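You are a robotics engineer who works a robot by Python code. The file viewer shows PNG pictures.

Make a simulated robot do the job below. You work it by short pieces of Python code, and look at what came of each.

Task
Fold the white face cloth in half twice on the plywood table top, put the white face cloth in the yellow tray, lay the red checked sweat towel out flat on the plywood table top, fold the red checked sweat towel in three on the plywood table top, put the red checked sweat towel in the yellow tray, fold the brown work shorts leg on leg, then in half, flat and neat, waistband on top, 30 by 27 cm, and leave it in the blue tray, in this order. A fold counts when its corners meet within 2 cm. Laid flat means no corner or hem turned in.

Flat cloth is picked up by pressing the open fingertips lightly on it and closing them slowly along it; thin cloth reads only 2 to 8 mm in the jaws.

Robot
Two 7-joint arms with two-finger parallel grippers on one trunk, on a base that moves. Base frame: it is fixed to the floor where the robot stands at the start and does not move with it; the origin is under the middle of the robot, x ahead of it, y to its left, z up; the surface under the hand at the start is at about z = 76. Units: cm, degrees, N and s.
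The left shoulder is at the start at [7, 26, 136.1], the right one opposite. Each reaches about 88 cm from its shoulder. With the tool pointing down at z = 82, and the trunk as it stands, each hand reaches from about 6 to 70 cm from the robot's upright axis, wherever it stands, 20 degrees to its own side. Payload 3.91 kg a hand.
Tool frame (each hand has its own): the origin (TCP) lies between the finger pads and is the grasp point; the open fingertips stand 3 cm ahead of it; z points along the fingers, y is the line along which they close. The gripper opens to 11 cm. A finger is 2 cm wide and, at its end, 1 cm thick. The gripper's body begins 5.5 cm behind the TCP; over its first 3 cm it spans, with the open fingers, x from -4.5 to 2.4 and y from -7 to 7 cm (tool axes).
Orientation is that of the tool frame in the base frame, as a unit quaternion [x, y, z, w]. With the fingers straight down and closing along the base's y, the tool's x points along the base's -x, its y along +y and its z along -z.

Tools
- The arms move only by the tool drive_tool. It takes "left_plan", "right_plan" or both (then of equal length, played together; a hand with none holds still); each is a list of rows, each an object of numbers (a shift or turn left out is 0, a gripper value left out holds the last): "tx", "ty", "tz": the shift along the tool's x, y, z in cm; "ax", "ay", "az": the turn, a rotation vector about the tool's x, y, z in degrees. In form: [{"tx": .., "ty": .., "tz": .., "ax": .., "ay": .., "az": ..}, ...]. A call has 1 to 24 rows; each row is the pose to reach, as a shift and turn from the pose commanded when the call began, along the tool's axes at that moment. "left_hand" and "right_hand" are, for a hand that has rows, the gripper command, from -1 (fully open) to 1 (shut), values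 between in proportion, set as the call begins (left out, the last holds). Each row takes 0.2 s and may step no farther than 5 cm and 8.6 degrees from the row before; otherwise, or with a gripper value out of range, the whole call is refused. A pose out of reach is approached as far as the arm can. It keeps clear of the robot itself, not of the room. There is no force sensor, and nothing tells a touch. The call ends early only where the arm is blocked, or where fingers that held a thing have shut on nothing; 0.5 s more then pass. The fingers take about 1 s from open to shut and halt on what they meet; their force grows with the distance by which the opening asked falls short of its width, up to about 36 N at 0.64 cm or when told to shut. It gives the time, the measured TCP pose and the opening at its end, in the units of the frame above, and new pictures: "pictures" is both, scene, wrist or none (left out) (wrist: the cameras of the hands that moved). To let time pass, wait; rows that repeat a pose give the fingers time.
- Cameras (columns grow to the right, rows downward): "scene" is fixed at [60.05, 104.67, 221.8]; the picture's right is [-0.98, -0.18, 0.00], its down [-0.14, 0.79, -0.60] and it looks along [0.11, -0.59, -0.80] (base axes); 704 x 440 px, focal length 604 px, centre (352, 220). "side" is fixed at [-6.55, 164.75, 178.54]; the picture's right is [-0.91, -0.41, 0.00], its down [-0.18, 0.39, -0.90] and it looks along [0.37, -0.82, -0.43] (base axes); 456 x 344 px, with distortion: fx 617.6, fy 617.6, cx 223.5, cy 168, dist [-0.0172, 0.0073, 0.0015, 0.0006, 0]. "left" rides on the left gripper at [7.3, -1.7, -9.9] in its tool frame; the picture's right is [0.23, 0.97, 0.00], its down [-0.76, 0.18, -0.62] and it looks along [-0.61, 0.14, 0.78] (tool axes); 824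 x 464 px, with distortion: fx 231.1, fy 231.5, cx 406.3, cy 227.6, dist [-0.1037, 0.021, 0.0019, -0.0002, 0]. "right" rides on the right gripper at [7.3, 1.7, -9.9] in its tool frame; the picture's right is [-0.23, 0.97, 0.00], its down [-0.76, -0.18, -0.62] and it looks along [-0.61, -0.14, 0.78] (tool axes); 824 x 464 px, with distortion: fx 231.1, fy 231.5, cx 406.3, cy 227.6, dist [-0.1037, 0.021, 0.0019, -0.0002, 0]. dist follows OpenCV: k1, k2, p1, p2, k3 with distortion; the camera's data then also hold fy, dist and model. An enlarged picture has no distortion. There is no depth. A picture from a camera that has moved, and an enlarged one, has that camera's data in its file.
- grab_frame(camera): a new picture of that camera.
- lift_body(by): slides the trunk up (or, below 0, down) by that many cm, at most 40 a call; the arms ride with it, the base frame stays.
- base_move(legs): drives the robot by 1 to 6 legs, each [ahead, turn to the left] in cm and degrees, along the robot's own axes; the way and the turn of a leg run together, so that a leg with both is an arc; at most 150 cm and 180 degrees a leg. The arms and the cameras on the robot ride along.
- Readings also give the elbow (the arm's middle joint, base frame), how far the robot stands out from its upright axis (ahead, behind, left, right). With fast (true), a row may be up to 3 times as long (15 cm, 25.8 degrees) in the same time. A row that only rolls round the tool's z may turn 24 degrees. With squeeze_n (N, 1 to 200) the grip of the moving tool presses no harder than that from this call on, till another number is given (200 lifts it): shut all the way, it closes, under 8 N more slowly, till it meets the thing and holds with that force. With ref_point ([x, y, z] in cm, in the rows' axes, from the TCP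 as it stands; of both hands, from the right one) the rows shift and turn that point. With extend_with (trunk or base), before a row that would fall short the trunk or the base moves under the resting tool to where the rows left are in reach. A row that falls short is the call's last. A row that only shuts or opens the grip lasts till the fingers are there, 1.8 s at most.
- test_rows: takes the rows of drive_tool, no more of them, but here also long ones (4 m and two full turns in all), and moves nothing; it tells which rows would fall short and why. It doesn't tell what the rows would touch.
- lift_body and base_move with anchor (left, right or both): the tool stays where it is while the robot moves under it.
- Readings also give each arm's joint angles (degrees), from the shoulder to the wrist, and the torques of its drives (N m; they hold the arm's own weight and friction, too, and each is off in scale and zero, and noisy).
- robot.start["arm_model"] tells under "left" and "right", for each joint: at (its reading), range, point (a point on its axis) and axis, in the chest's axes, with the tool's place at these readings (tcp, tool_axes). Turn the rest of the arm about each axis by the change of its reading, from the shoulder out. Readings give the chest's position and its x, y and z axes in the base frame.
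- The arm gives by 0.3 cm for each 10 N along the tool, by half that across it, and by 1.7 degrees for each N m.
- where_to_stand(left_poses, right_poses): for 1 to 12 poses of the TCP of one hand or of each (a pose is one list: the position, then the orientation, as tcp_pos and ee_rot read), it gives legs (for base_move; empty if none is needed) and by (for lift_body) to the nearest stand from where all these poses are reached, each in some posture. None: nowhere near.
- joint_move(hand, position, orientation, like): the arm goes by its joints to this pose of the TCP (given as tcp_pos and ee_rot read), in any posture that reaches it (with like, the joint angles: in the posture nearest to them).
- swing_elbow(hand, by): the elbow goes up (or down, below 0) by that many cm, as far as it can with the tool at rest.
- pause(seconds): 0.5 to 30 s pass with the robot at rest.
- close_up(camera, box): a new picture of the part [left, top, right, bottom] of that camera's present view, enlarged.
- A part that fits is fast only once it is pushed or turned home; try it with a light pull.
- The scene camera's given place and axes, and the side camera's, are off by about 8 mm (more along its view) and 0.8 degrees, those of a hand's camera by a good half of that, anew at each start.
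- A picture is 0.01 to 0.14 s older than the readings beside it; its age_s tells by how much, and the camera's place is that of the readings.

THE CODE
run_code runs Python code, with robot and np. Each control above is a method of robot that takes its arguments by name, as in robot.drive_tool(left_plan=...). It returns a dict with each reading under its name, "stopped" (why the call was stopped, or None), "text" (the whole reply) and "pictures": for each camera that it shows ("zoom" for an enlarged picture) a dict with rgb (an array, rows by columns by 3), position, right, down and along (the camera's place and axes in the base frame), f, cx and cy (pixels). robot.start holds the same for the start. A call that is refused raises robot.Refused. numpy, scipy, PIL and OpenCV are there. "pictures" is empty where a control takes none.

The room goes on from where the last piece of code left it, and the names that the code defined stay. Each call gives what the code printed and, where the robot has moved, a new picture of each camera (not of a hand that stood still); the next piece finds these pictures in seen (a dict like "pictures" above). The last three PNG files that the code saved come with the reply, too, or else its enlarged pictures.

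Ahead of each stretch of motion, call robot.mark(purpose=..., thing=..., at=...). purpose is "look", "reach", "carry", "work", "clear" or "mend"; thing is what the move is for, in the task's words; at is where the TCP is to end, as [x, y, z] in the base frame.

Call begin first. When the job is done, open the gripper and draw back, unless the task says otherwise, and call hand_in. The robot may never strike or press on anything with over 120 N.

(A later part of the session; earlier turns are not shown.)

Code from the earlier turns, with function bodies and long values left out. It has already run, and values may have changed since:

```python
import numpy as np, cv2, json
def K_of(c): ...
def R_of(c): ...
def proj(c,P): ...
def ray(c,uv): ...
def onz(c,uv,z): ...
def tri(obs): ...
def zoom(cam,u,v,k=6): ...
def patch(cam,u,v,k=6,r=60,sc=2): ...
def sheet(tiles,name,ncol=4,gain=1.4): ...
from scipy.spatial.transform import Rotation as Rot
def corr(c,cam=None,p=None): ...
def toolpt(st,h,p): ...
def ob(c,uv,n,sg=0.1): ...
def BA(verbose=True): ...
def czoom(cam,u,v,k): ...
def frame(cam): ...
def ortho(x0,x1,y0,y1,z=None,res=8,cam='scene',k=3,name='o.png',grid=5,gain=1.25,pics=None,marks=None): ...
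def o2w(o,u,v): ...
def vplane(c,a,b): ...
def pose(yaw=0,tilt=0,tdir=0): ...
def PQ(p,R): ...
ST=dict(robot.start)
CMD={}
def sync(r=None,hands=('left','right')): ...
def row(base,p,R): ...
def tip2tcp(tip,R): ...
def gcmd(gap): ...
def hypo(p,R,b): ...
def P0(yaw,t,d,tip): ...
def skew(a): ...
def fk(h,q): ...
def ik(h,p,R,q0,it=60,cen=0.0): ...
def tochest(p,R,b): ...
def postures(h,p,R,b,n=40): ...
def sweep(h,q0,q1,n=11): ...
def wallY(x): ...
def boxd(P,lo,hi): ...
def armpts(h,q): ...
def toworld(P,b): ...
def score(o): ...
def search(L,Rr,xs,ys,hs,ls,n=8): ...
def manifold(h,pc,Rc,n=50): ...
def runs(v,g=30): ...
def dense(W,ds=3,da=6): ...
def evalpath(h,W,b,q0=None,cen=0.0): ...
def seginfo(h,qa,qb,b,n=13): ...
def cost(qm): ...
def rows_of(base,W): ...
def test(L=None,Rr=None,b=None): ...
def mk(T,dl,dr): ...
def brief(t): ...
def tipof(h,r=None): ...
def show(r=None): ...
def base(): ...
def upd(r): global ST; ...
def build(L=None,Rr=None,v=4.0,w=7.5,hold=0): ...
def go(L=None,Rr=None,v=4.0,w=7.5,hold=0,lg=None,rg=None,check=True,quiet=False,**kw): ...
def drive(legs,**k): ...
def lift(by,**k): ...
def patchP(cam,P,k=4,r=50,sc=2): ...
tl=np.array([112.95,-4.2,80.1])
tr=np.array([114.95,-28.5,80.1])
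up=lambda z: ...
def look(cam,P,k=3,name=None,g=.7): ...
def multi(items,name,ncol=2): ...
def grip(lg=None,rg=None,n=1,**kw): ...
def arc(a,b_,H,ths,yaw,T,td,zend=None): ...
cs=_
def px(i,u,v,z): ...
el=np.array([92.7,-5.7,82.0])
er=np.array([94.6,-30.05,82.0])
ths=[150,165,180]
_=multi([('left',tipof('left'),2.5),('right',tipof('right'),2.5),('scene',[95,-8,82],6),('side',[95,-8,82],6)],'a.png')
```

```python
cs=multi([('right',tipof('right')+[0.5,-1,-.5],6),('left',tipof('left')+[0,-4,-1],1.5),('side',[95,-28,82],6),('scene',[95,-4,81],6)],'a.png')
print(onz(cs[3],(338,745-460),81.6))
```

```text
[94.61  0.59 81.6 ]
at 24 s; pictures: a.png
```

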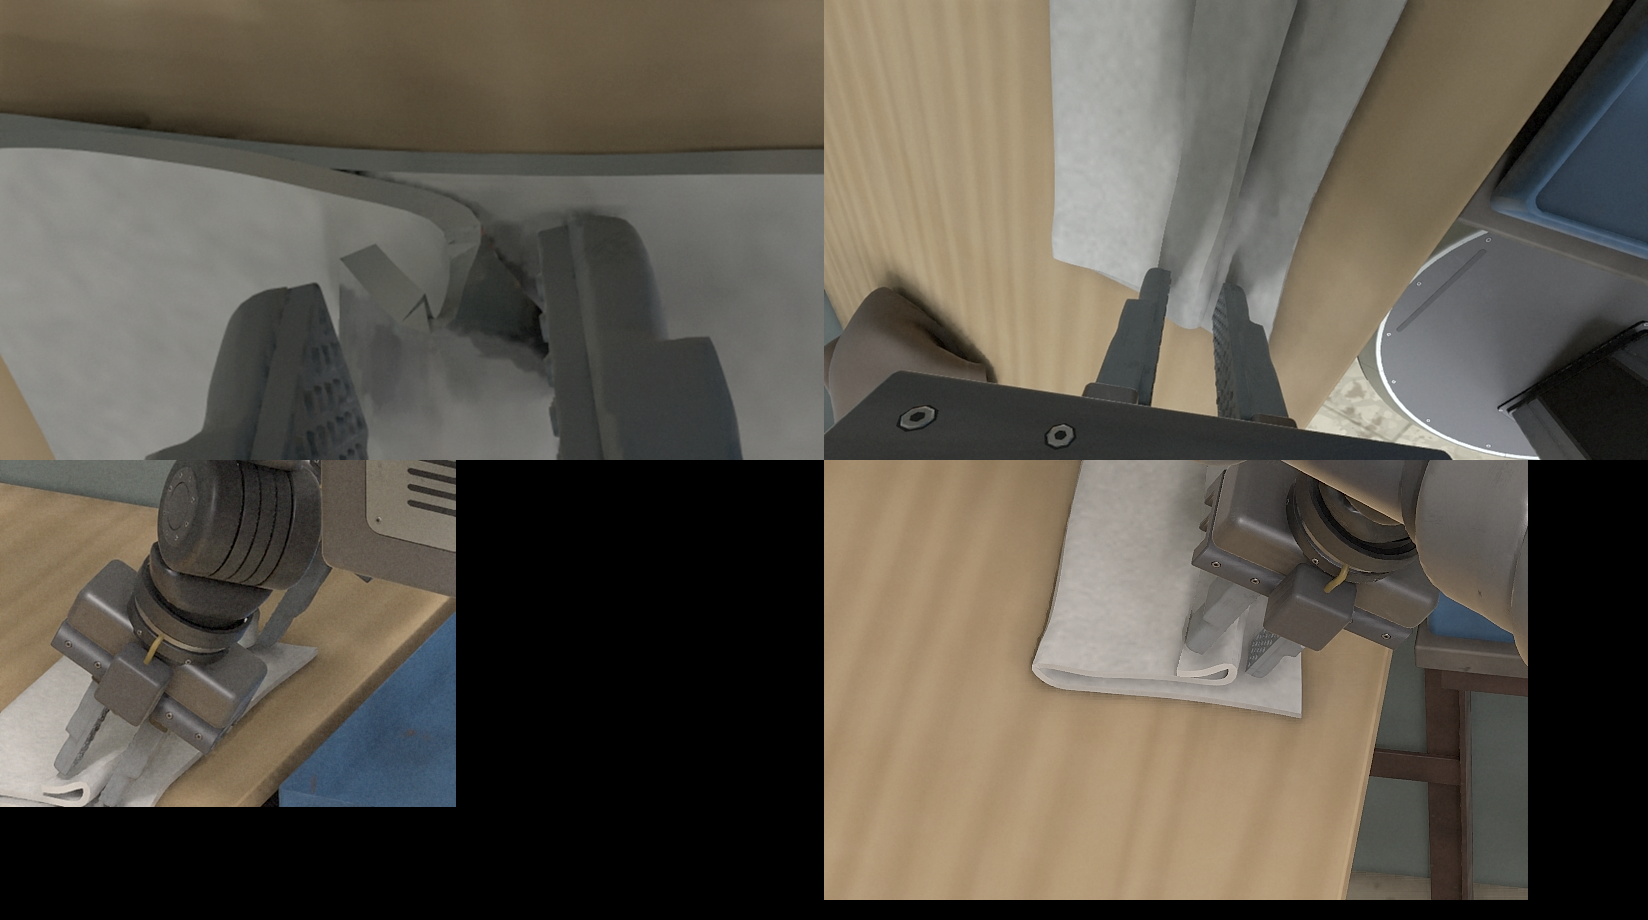

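```python
print(px.__name__, onz(cs[3],(1178-824,674-460),81.6), onz(cs[1],(1170-824,200),81.6), onz(cs[1],(1193-824,0),81.6), onz(cs[0],(342,270),81.7))
robot.mark(purpose='mend',thing='white face cloth',at=[85,-6,86])
d=np.array([-np.cos(np.radians(3.5)),-np.sin(np.radians(3.5)),0])
a=np.array([94.3,-5.3,81.15]); c=np.array([95.6,-29.9,81.15])
go([P0(93.5,12,173.5,[94,-5.5,83.4]),P0(93.5,0,0,a+up(1.5)),P0(93.5,0,0,a),P0(93.5,0,0,a+d*8.5)],
   [P0(93.5,12,196,[95.5,-30,83.4]),P0(93.5,0,0,c+up(1.5)),P0(93.5,0,0,c),P0(93.5,0,0,c+d*8.0)],v=[2,2,1,1.1],lg=4.5,rg=4.5)
cs=multi([('left',tipof('left'),2),('right',tipof('right'),2),('scene',[92,-8,82],6),('side',[92,-8,82],6)],'a.png')
```

```text
px [94.83 -3.93 81.6 ] [95.24 -9.04 81.6 ] [ 96.14 -15.1   81.6 ] [ 95.99 -30.7   81.7 ]
l tip [85.82 -5.85 81.11] err [ 0.   -0.03 -0.04] [ 0.1 -0.1 -0.1] gap 4.54 q [  82  -10 -118  101  -65  -12  -60] el [96.0, 12.5, 120.9]
r tip [ 87.59 -30.48  81.07] err [-0.02 -0.1  -0.08] [ 0.2  0.  -0. ] gap 4.56 q [ 97 -24 147 118  38 -16  87] el [91.6, -16.4, 129.1]
t 27.3 base (51.0, 1.1, -7.0, -8.9) stopped None
at 27 s; pictures: scene, right, left, side, a.png
```

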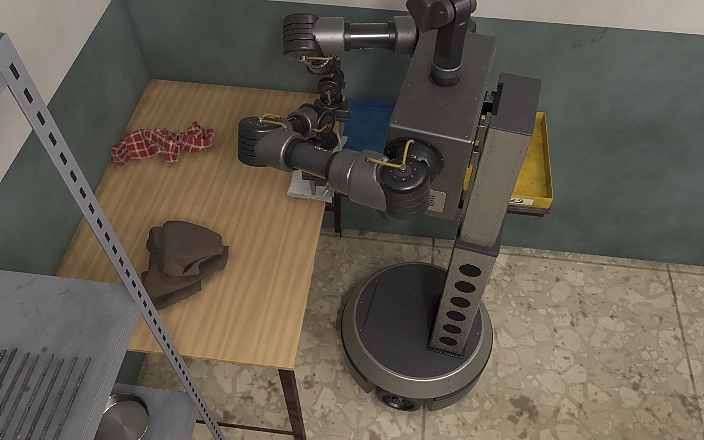

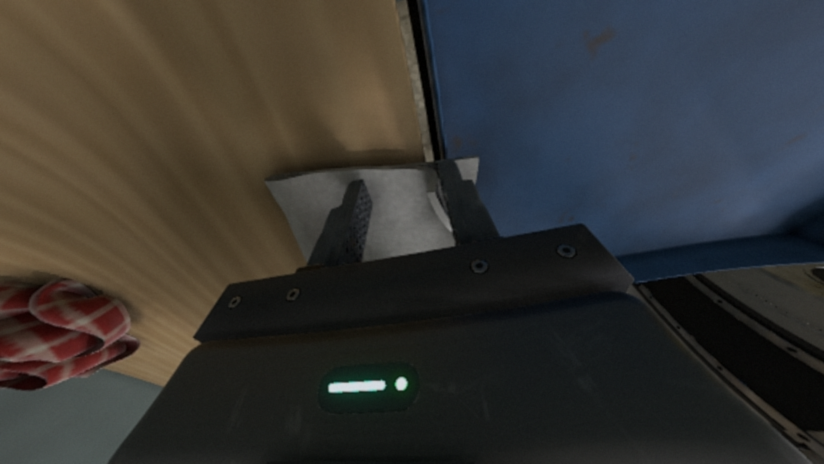

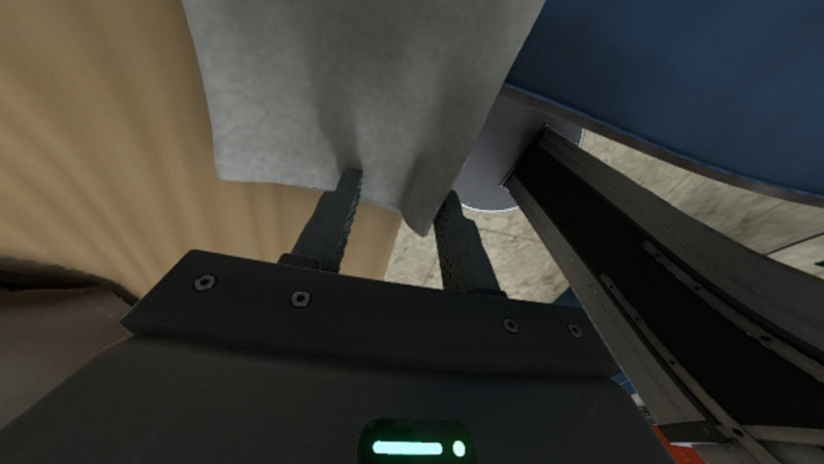

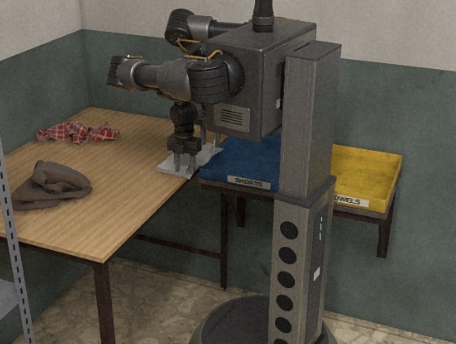

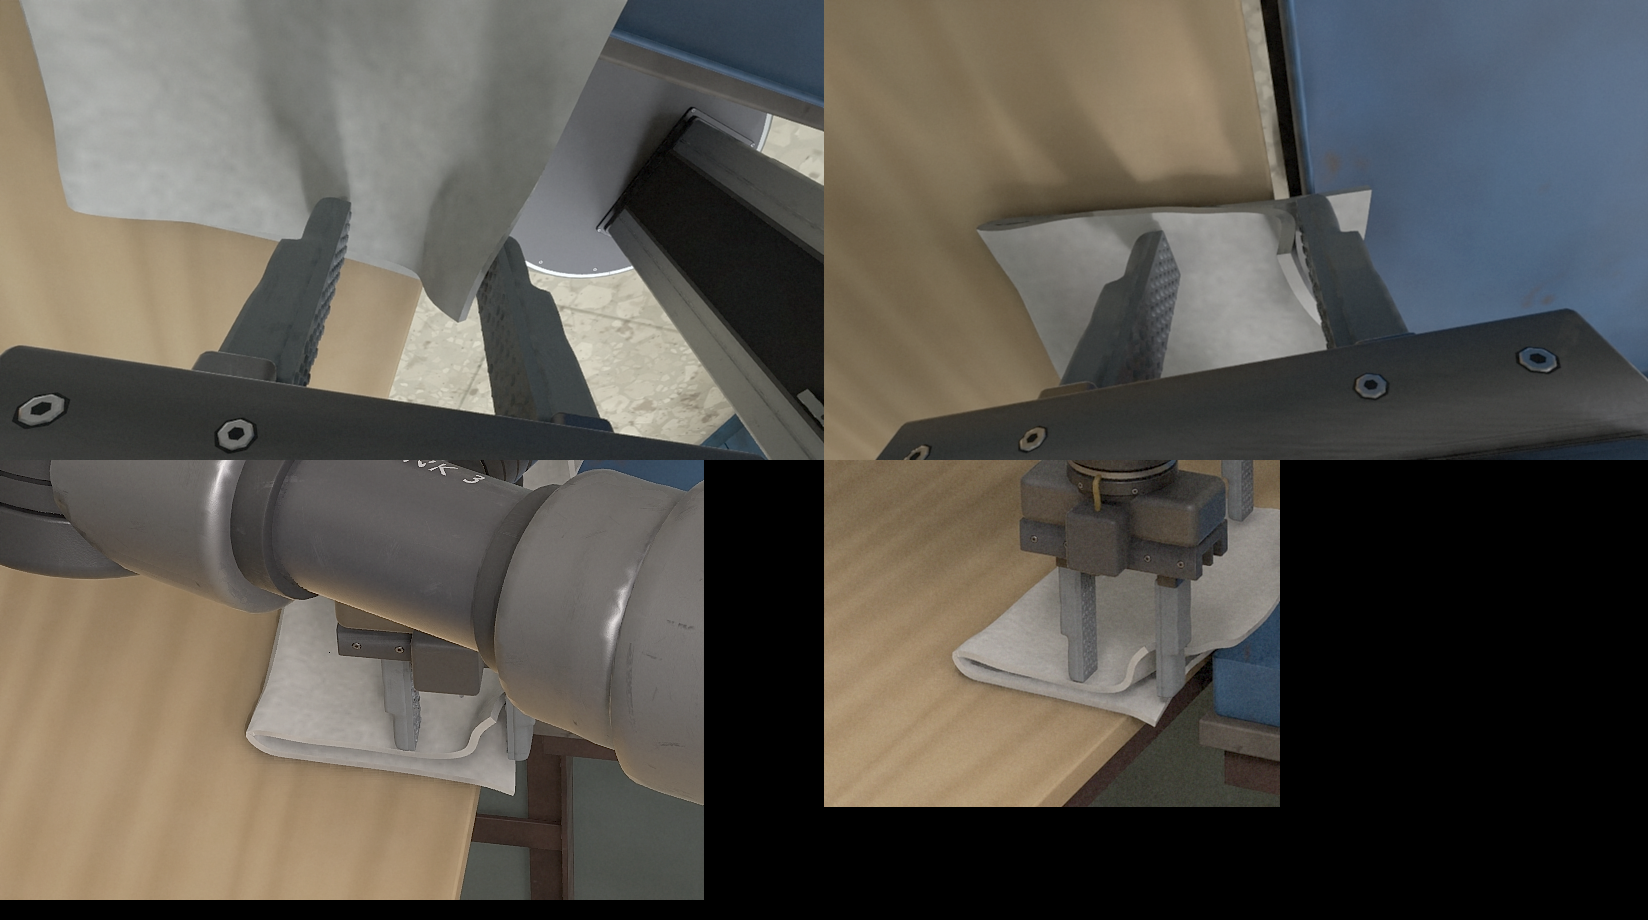

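```python
a=CMD['left'][0]-up(3); c=CMD['right'][0]-up(3)
robot.mark(purpose='mend',thing='white face cloth',at=[86.8,-5.8,83.7])
go([P0(93.5,0,0,[a[0],a[1],80.72])],[P0(93.5,0,0,[c[0],c[1],80.72])],quiet=True)
go([P0(93.5,0,0,np.r_[(a-d*1.0)[:2],80.72])],[P0(93.5,0,0,np.r_[(c-d*1.0)[:2],80.72])],v=.25,lg=11,rg=11)
cs=multi([('left',tipof('left'),1.6),('right',tipof('right'),1.6),('scene',[92,-8,82],6),('side',[92,-8,82],6)],'a.png')
```

```text
l tip [86.85 -5.76 80.71] err [ 0.03 -0.   -0.01] [ 0.1 -0.2 -0.2] gap 10.98 q [  82   -9 -118   99  -65  -12  -62] el [96.1, 12.9, 120.8]
r tip [ 88.6  -30.39  80.69] err [-0.01 -0.07 -0.03] [ 0.2  0.  -0. ] gap 10.96 q [ 97 -24 146 115  38 -14  88] el [91.5, -16.3, 128.8]
t 29.7 base (51.0, 1.1, -7.0, -8.9) stopped None
at 30 s; pictures: scene, right, left, side, a.png
```

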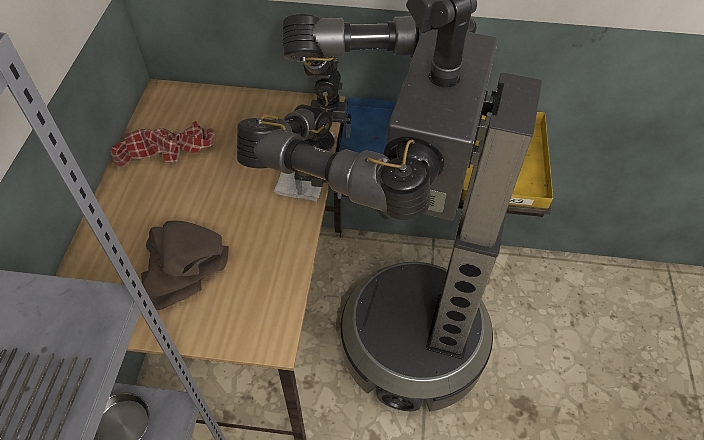

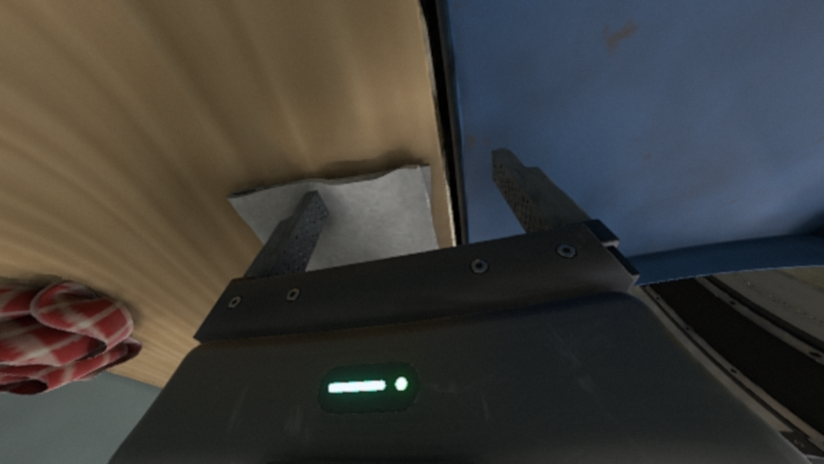

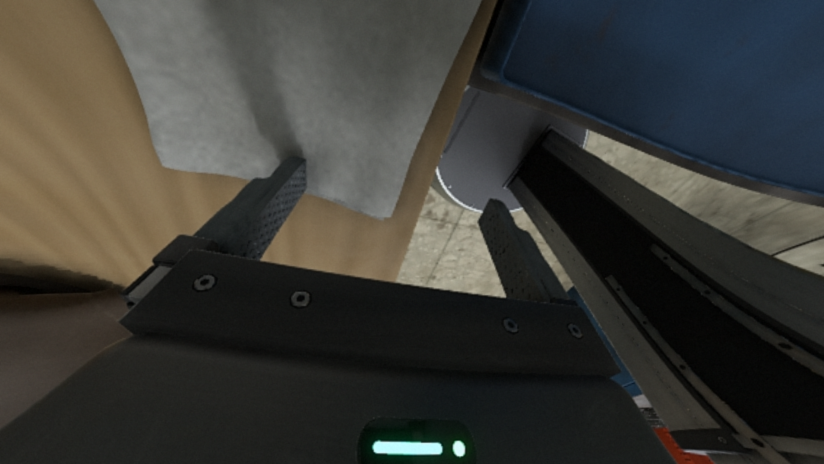

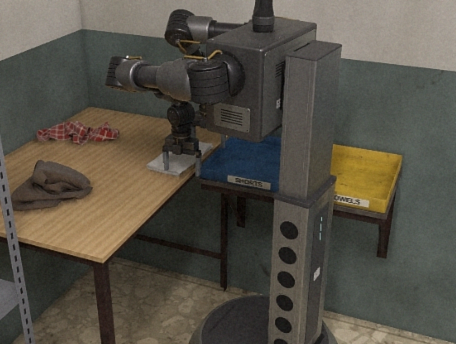

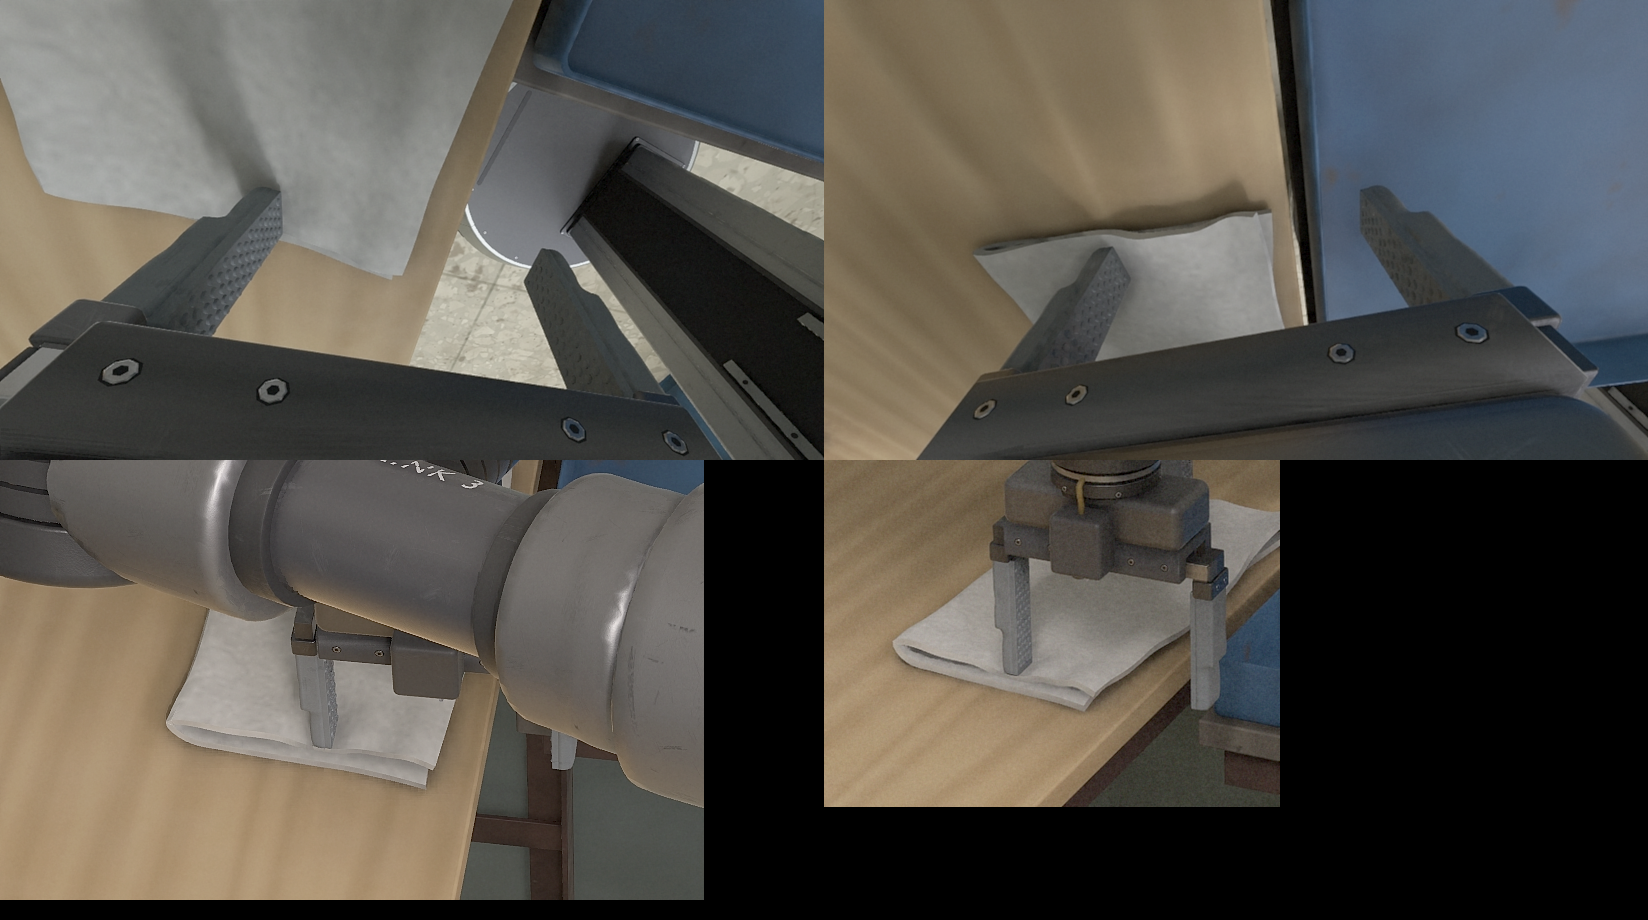

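```python
def rel(x,y,z,yaw=0,t=0,td=0,b=None):
    b=b or base(); Rz=Rot.from_euler('z',b[2],degrees=True); p=Rz.apply([x,y,0])+[b[0],b[1],z]
    return P0(yaw+b[2],t,td+b[2],p)
for hd in(-28,-32,-36):
  for yaw in(3.5,183.5):
    b=(51,1.1,hd,-8.9)
    a=np.array([95.3,-29.7,80.4]); e=np.array([93.7,-7,83])
    L=[P0(yaw,0,0,a+up(9)),P0(yaw,8,273.5,a)]+arc(a,e,8,[60,120,180],yaw,35,93.5)+[P0(yaw,35,93.5,e+[0,5,7])]
    print(b,yaw,brief(test(L,None,b)))
for x,y,z_ in[(34,-27,95),(36,-25,95),(32,-29,95),(38,-24,92)]:
    print(x,y,z_,brief(test(None,[(CMD['right'][0]+up(5),CMD['right'][1]),rel(x,y,z_,180)])))
```

```text
(51, 1.1, -28, -8.9) 3.5 l:row 1, 2, 6 (row 1: the arm would meet the other arm; short by 7.7 cm and 21.0 
(51, 1.1, -28, -8.9) 183.5 l:row 1, 2, 6 (row 1: the arm would meet the other arm; short by 7.9 cm and 36.0 
(51, 1.1, -32, -8.9) 3.5 l:row 6 (row 6: joint 4 at its end ; short by 3.6 cm and 0.0 
(51, 1.1, -32, -8.9) 183.5 l:row 6 (row 6: joint 4 at its end ; short by 3.9 cm and 0.0 
(51, 1.1, -36, -8.9) 3.5 l:row 6 (row 6: joint 4 at its end ; short by 6.1 cm and 0.0 
(51, 1.1, -36, -8.9) 183.5 l:row 6 (row 6: joint 4 at its end ; short by 6.2 cm and 0.0 
34 -27 95 r:row 1, 2 (row 1: joint 2, 3 at its end ; short by 2.0 cm and 0.0 
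36 -25 95 r:row 1, 2 (row 1: joint 2, 3 at its end ; short by 2.0 cm and 0.0 
32 -29 95 r:row 1, 2 (row 1: joint 2, 3 at its end ; short by 2.0 cm and 0.0 
38 -24 92 r:row 1, 2 (row 1: joint 2, 3 at its end ; short by 2.0 cm and 0.0
at 30 s; pictures: scene, side
```

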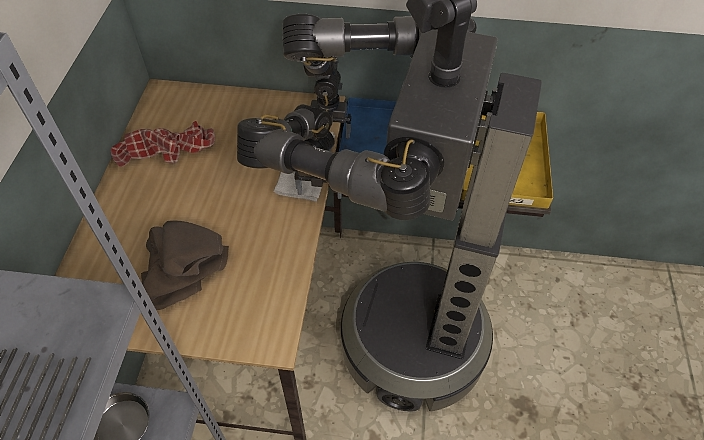

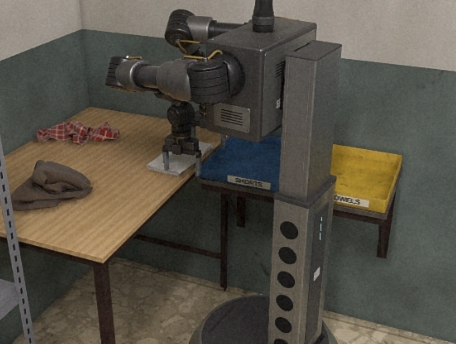

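```python
def handpts(p,R):
    return p+R.apply([[9.5,0,-10],[2.4,7,-6],[2.4,-7,-6],[-4.5,7,-7],[-4.5,-7,-7],[0,0,3]])
def clear(h,W,b_now,b_new):
    o=evalpath(h,[CMD[h]]+W,b_now,q0=ST[h+'_joint angles'])[-1]
    pts,p,R=armpts(h,o['q']); w=toworld(pts,b_new); hw=toworld(handpts(p,Rot.from_matrix(R)),b_new)
    return round(float(min((w[:,1]-wallY(w[:,0])).min()-5.5,(hw[:,1]-wallY(hw[:,0])).min())),1),o['q'].round(0),round(o['e'],1)
bn=(45.3,3.1,-31,-8.9)
for x,y,z_,t,td in[(30,-33,88,0,0),(36,-31,88,0,0),(40,-30,88,0,0),(34,-26,88,20,270),(28,-28,88,20,270),(32,-28,90,20,230),(42,-25,88,15,270)]:
    W=[(CMD['right'][0]+[0,-1.5,3],CMD['right'][1]),rel(x,y,z_,180,t,td)]
    print((x,y,z_,t,td),brief(test(None,W)),clear('right',W,base(),bn))
for b in[(45.3,3.1,-31,-8.9),(46.2,2.7,-29,-8.9),(46.2,2.7,-27,-8.9)]:
    a=np.array([95.3,-29.7,80.4]); e=np.array([93.7,-7,83]); yaw=3.5
    L=[P0(yaw,0,0,a+up(9)),P0(yaw,8,273.5,a)]+arc(a,e,8,[60,120,180],yaw,35,93.5)+[P0(yaw,35,93.5,e+[0,5,7])]
    print(b,yaw,brief(test(L,None,b)))
```

```text
(30, -33, 88, 0, 0) every row is in reach (3.7, array([102., -10., 141., 142.,  46., -27., -25.]), np.float64(0.0))
(36, -31, 88, 0, 0) every row is in reach (3.4, array([104., -20., 140., 132.,  46., -17.,  -9.]), np.float64(0.0))
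(40, -30, 88, 0, 0) every row is in reach (2.0, array([104., -23., 138., 125.,  47., -11.,  -2.]), np.float64(0.0))
(34, -26, 88, 20, 270) every row is in reach (0.4, array([103.,  -5., 145., 133.,  58., -13., -27.]), np.float64(0.0))
(28, -28, 88, 20, 270) every row is in reach (-0.4, array([101.,   7., 146., 142.,  56., -19., -45.]), np.float64(0.0))
(32, -28, 90, 20, 230) r:row 2 (row 2: joint 3, 4 at its end ; short by 1.9 cm and 12.0  (-0.6, array([104.,   7., 147., 144.,  59., -29., -49.]), np.float64(1.2))
(42, -25, 88, 15, 270) every row is in reach (-0.2, array([105., -16., 142., 120.,  56.,  -7.,  -5.]), np.float64(0.0))
(45.3, 3.1, -31, -8.9) 3.5 l:row 2 (row 2: joint 2 at its end ; short by 2.4 cm and 2.0 
(46.2, 2.7, -29, -8.9) 3.5 l:row 2 (row 2: joint 2 at its end ; short by 4.1 cm and 4.0 
(46.2, 2.7, -27, -8.9) 3.5 l:row 2 (row 2: joint 2 at its end ; short by 6.6 cm and 6.0
at 30 s; pictures: scene, side
```

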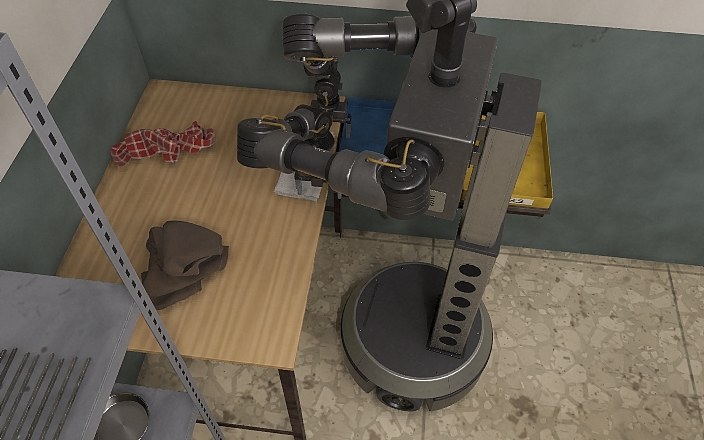

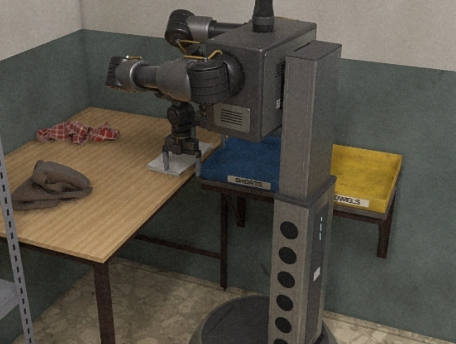

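```python
for b in[(41.6,9.3,20,-8.9),(44,10,18,-8.9),(41.6,9.3,23,-8.9)]:
  for yaw in(183.5,3.5):
    a=np.array([93.7,-4.7,80.4]); e=np.array([95.3,-28.5,83])
    W=[rel(43,-30,88,yaw-b[2]-40*(yaw>90)+60*(yaw<90),b=b),P0(yaw,0,0,a+up(9)),P0(yaw,9,93.5,a)]+arc(a,e,8,[60,120,180],yaw,38,273.5)+[P0(yaw,0,0,e+[0,1,0]),P0(yaw,0,0,e+[0,-7,-1]),P0(yaw,10,273.5,e+[0,-1,-2.5]),P0(yaw,0,0,e+[0,-1,17])]
    print(b,yaw,brief(test(None,W,b)),score(evalpath('right',W,b,q0=ST['right_joint angles'])))
```

```text
(41.6, 9.3, 20, -8.9) 183.5 r:row 3 (row 3: the arm would meet the robot's body; short by 0.8 cm and 1.0  (0.0, 0, 5, 16)
(41.6, 9.3, 20, -8.9) 3.5 r:row 2, 3, 4 (row 2: joint 3, 7 at its end ; short by 0.7 cm and 20.0  (8.5, 0, 5, 16)
(44, 10, 18, -8.9) 183.5 r:row 3 (row 3: the arm would meet the robot's body; short by 8.9 cm and 9.0  (0.9, 0, 5, 16)
(44, 10, 18, -8.9) 3.5 r:row 2, 3, 4 (row 2: joint 3, 7 at its end ; short by 0.5 cm and 19.0  (8.2, 0, 5, 16)
(41.6, 9.3, 23, -8.9) 183.5 every row is in reach (0.0, 0, 5, 16)
(41.6, 9.3, 23, -8.9) 3.5 r:row 2, 3, 4 (row 2: joint 3, 7 at its end ; short by 1.0 cm and 20.0  (8.0, 0, 5, 16)
at 30 s; pictures: scene, side
```

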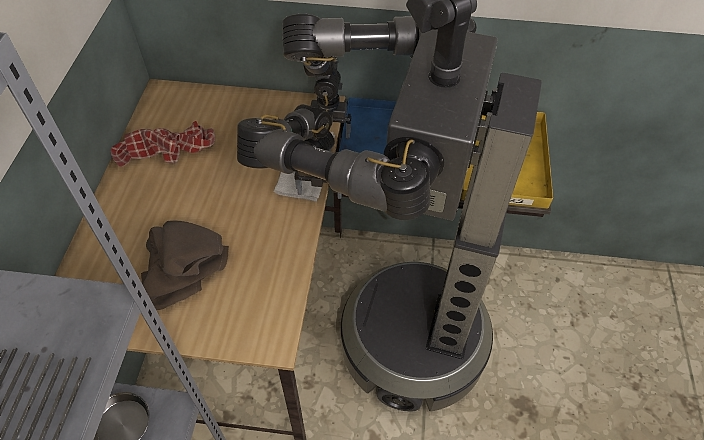

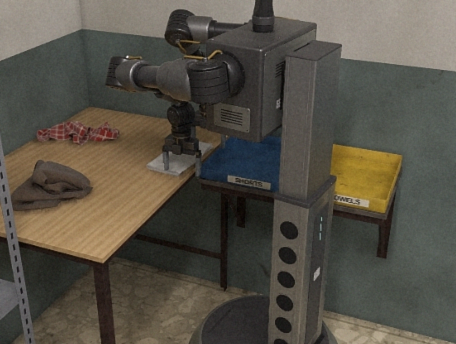

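```python
b=(41.2,10.8,28,-8.9); yaw=183.5
a=np.array([95.3,-29.7,80.4]); e=np.array([93.7,-7,83])
W=[rel(45,-31,89,155,b=b),P0(yaw,0,0,a+up(9)),P0(yaw,9,273.5,a)]+arc(a,e,8,[60,120,180],yaw,32,93.5)+[P0(yaw,0,0,e+[0,-1,0]),P0(yaw,0,0,e+[0,7,-1]),P0(yaw,10,93.5,e+[0,2,-2.5]),P0(yaw,0,0,e+[0,2,17])]
print(brief(test(None,W,b)),score(evalpath('right',W,b,q0=ST['right_joint angles'])))
robot.mark(purpose='clear',thing='white face cloth',at=[92,-35,92])
go([(CMD['left'][0]+up(4),CMD['left'][1]),rel(42,8,93,100)],[(CMD['right'][0]+[0,-2.2,3.5],CMD['right'][1]),rel(45,-31,89,155)])
robot.mark(purpose='reach',thing='white face cloth',at=[95.3,-29.7,92])
drive([[-20,-12],[0,47],[11,0]])
```

```text
r:row 6 (row 6: joint 2, 3 at its end ; short by 0.9 cm and 1.0  (0.1, 0, 17, 16)
l tip [93.74  3.92 92.96] err [ 0.07 -0.   -0.04] [ 0.  -0.2 -0.1] gap 11.0 q [  98   10 -111  115  -69   -2  -66] el [98.9, 25.1, 131.1]
r tip [ 91.92 -35.1   88.92] err [ 0.04  0.05 -0.08] [0.1 0.2 0.2] gap 10.98 q [105 -22 136 116  47  -3  28] el [91.2, -17.9, 134.5]
t 31.9 base (51.0, 1.1, -7.0, -9.0) stopped None
l tip [74.5  37.52 92.94] err [0. 0. 0.] [0. 0. 0.] gap 11.0 q [  98   10 -111  115  -69   -2  -66] el [66.7, 58.0, 131.0]
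r tip [95.25  4.41 88.98] err [0. 0. 0.] [0. 0. 0.] gap 10.98 q [105 -22 136 116  47  -3  28] el [85.0, 18.2, 134.5]
t 37.1 base (40.9, 10.8, 27.8, -9.0) stopped None
at 37 s; pictures: scene, right, left, side
```

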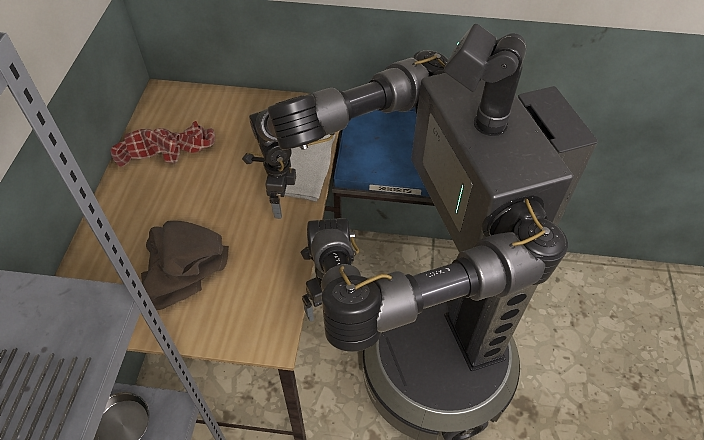

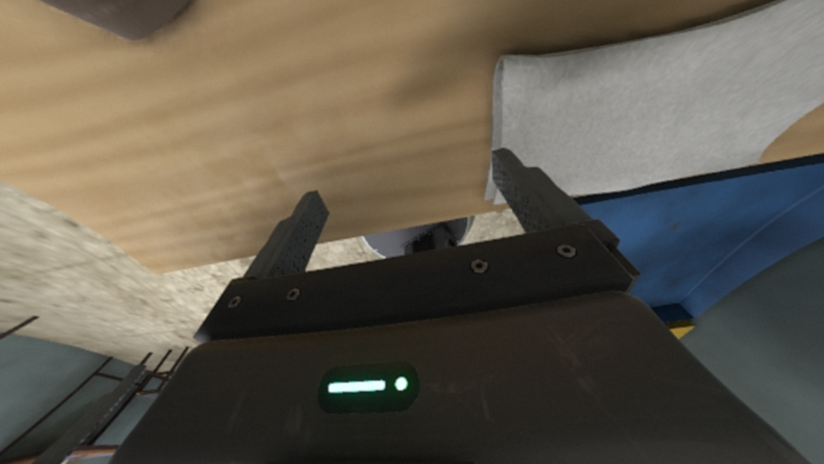

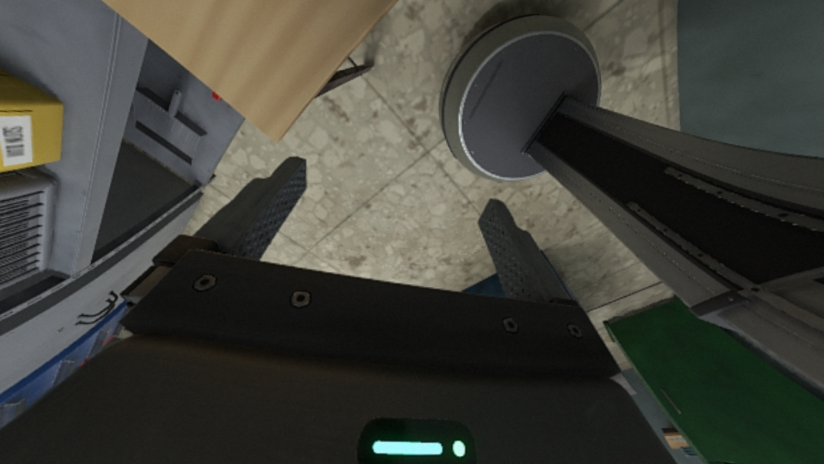

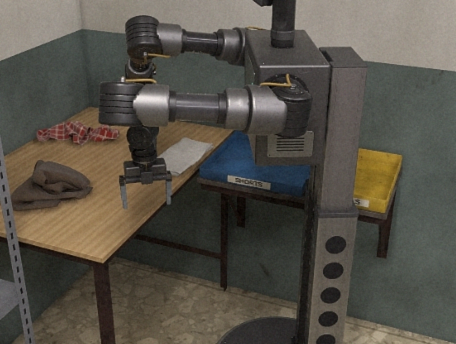

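```python
O1=ortho(82,108,-36,2,z=81,res=18,cam='right',k=2,name='a.png',grid=2)
robot.mark(purpose='reach',thing='white face cloth',at=[95.3,-29.7,89])
go(None,[P0(183.5,0,0,[95,-12,89]),P0(183.5,6,273.5,[95.3,-30,86])],rg=3.6)
O2=ortho(82,108,-36,2,z=81,res=18,cam='right',k=2,name='b.png',grid=2)
O3=ortho(82,108,-36,2,z=81,res=18,cam='scene',k=5,name='o.png',grid=2)
```

```text
l tip [74.61 37.51 92.89] err [ 0.12 -0.01 -0.05] [0.1 0.1 0. ] gap 11.0 q [  98   10 -111  115  -69   -2  -66] el [66.7, 58.0, 131.0]
r tip [ 95.41 -30.07  85.92] err [ 0.12 -0.08 -0.08] [0.1 0.3 0.1] gap 3.57 q [ 96  31 121 101  61   1 -16] el [97.0, -13.9, 128.9]
t 39.5 base (41.1, 10.8, 27.8, -9.0) stopped None
at 39 s; pictures: scene, right, side, a.png, b.png, o.png
```

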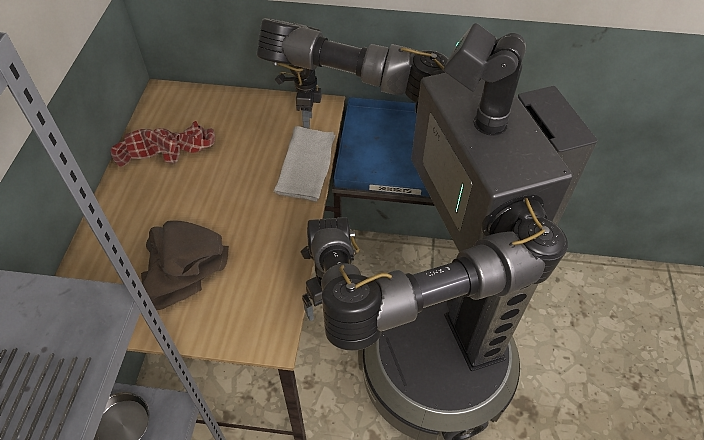

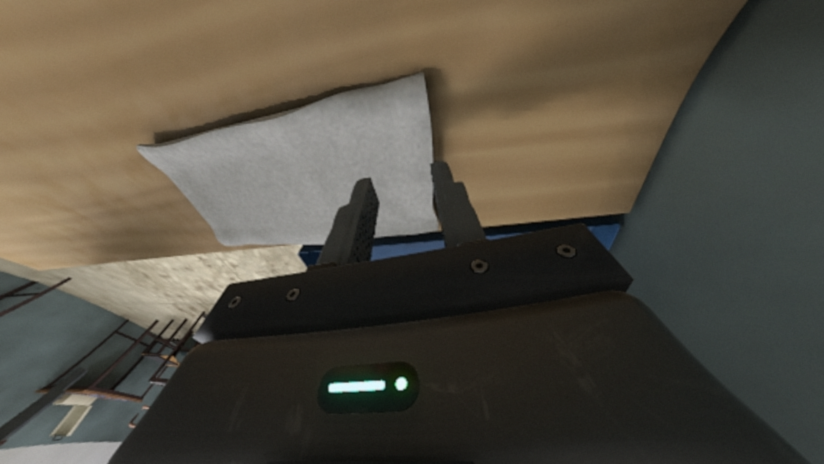

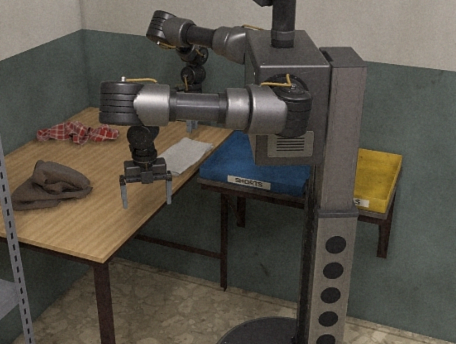

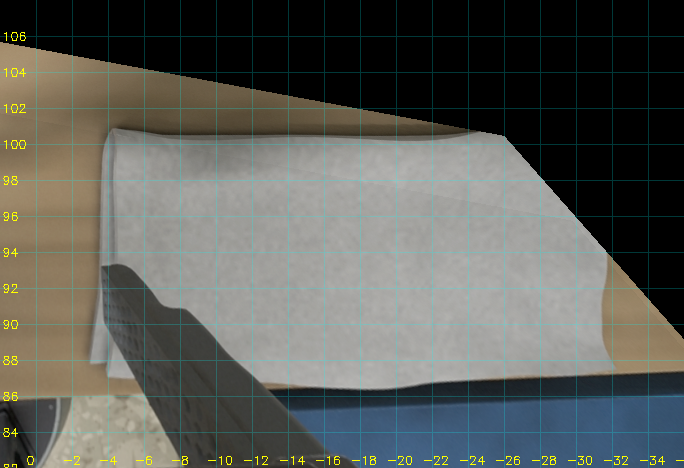

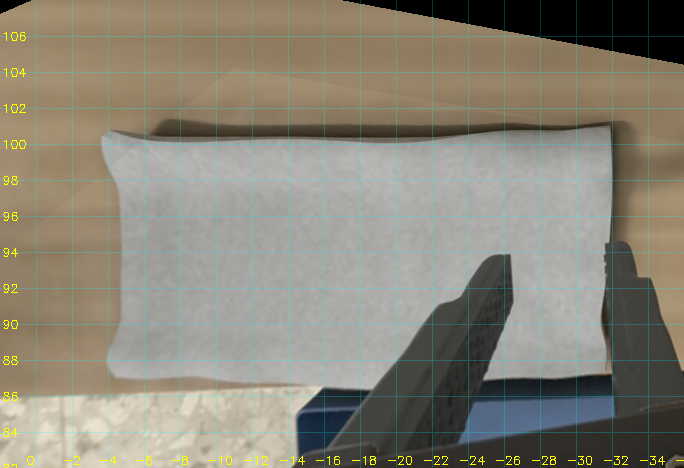

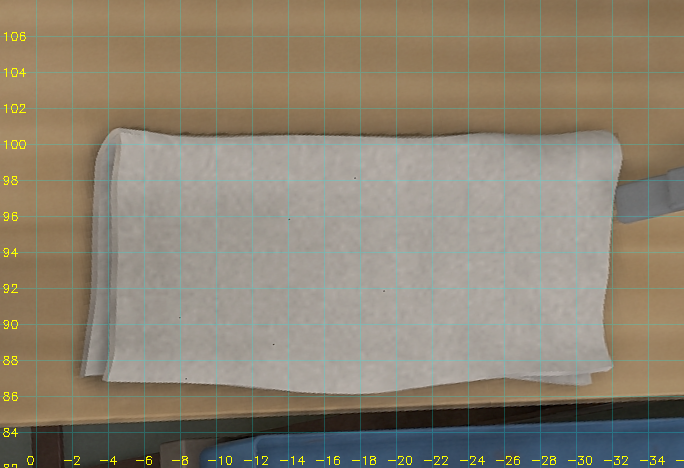

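```python
a=np.array([93.2,-30.1,80.28])
robot.mark(purpose='reach',thing='white face cloth',at=[93.2,-30.5,83.3])
go(None,[P0(180,7,270,a+up(2)),P0(180,7,270,a)],v=[2.5,1])
c1_=look('right',a,3.5,'b.png')
robot.mark(purpose='work',thing='white face cloth',at=[93.2,-30.5,83.3])
grip(None,0,squeeze_n=7)
cs=multi([('right',a,3.5),('scene',a,6),('side',a,6)],'a.png')
```

```text
l tip [74.6  37.6  92.86] err [ 0.1   0.08 -0.08] [0. 0. 0.] gap 11.0 q [  98   10 -111  115  -69   -2  -66] el [66.7, 58.0, 131.0]
r tip [ 93.28 -30.07  80.35] err [0.07 0.04 0.07] [-0.1 -0.1  0.1] gap 3.57 q [ 89  35 130  98  58  -5 -14] el [96.6, -15.9, 124.7]
t 40.7 base (41.1, 10.9, 27.8, -8.9) stopped None
l tip [74.57 37.61 92.88] err [ 0.07  0.09 -0.06] [0. 0. 0.] gap 11.0 q [  98   10 -111  115  -69   -2  -66] el [66.7, 58.0, 131.0]
r tip [ 93.25 -30.03  80.43] err [0.04 0.06 0.15] [ 0.2 -0.1 -0.1] gap 2.14 q [ 89  35 130  98  58  -4 -14] el [96.6, -16.0, 124.7]
t 42.3 base (41.0, 10.9, 27.8, -9.0) stopped None
at 42 s; pictures: scene, right, side, b.png, a.png
```

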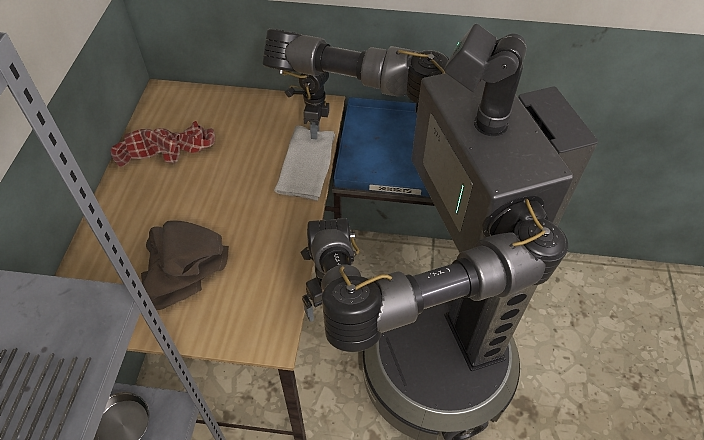

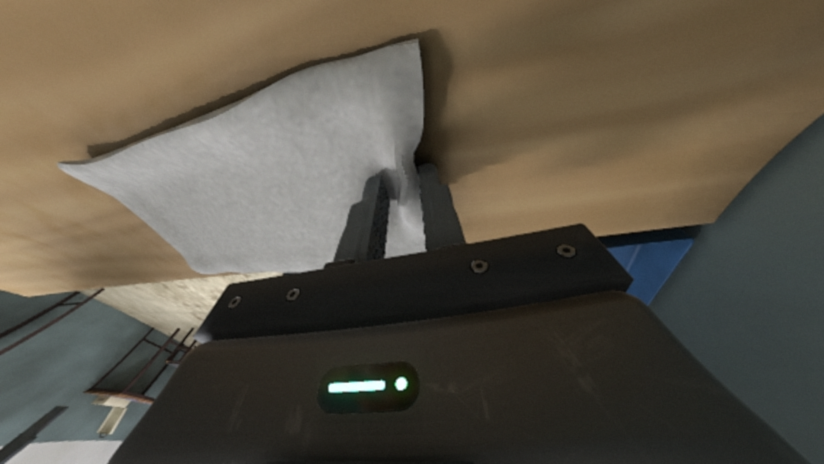

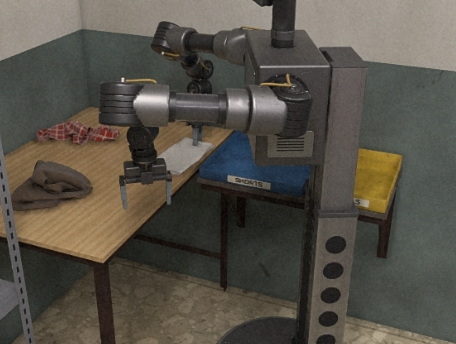

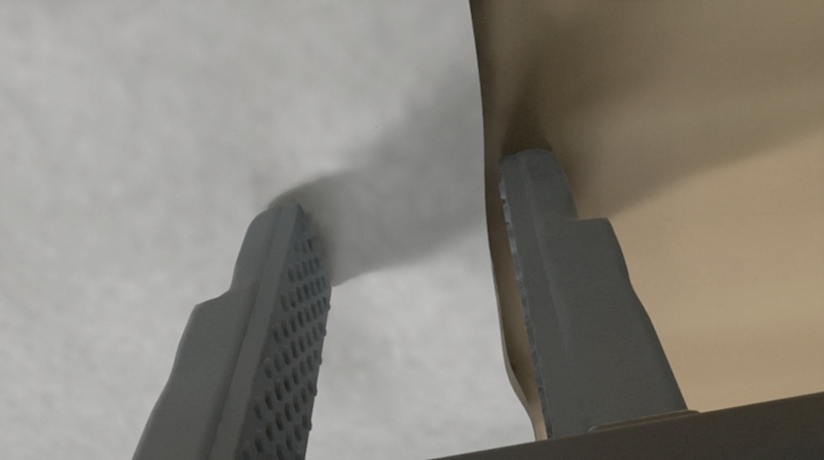

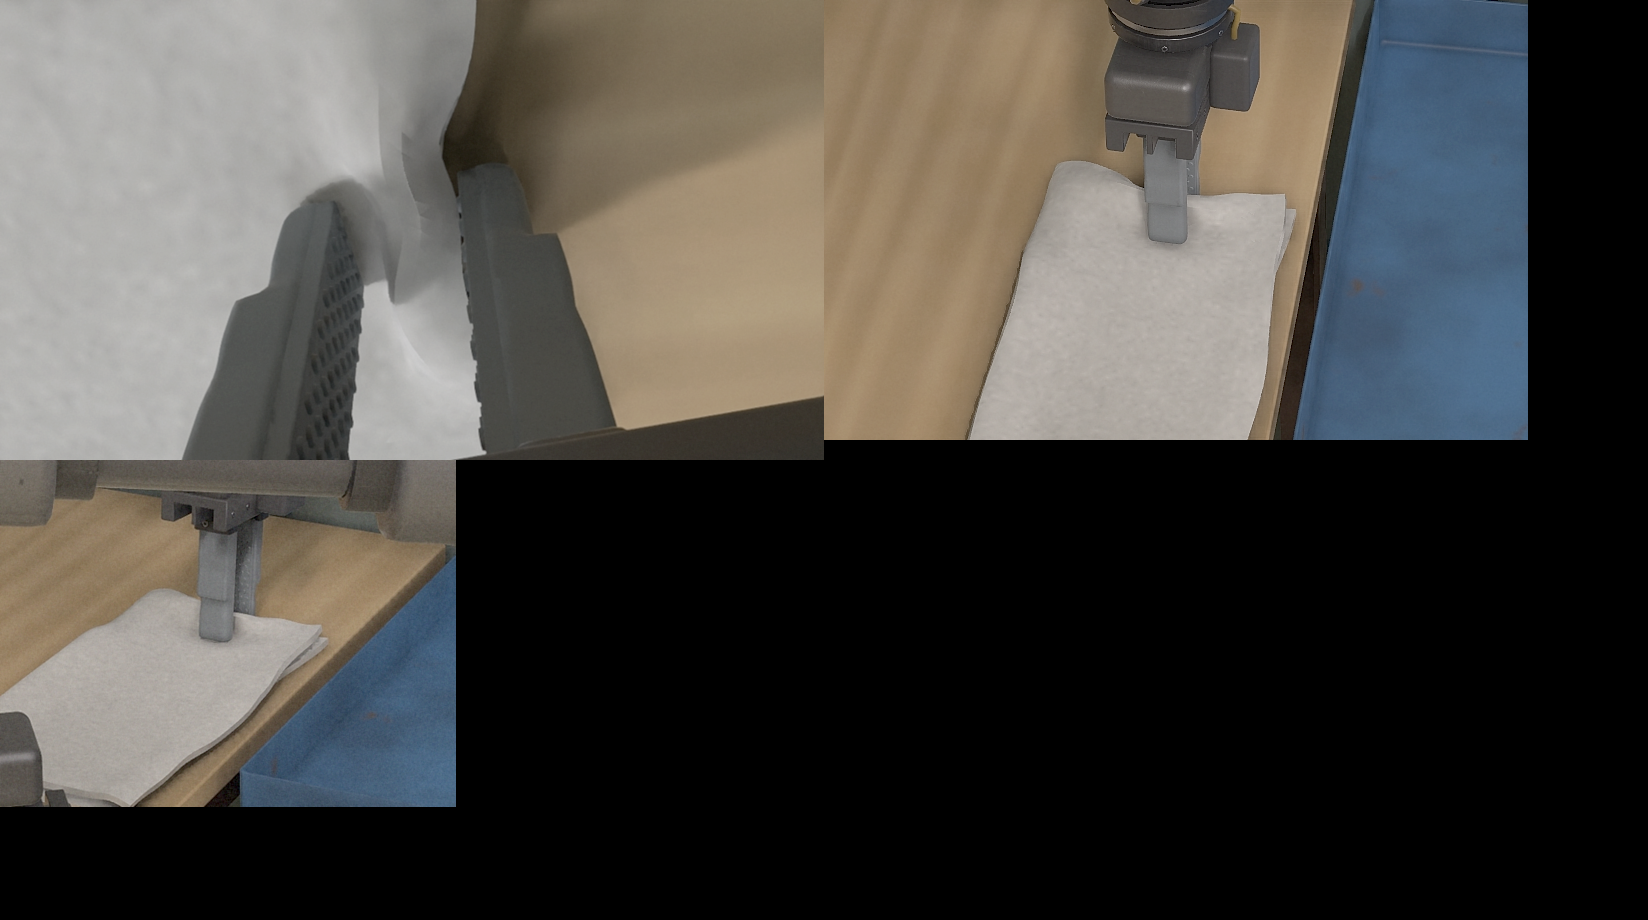

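```python
grip(None,0,squeeze_n=22)
cs=multi([('right',a,3.5),('scene',a,6),('side',a,6)],'a.png')
```

```text
l tip [74.54 37.64 92.88] err [ 0.04  0.12 -0.06] [0. 0. 0.] gap 11.0 q [  98   10 -111  115  -69   -2  -66] el [66.7, 58.0, 131.0]
r tip [ 93.24 -29.96  80.5 ] err [0.05 0.15 0.22] [-0.1  0.1 -0.2] gap 1.15 q [ 89  35 130  98  58  -4 -14] el [96.6, -15.8, 124.7]
t 43.1 base (41.0, 11.0, 27.8, -9.0) stopped None
at 43 s; pictures: scene, right, side, a.png
```

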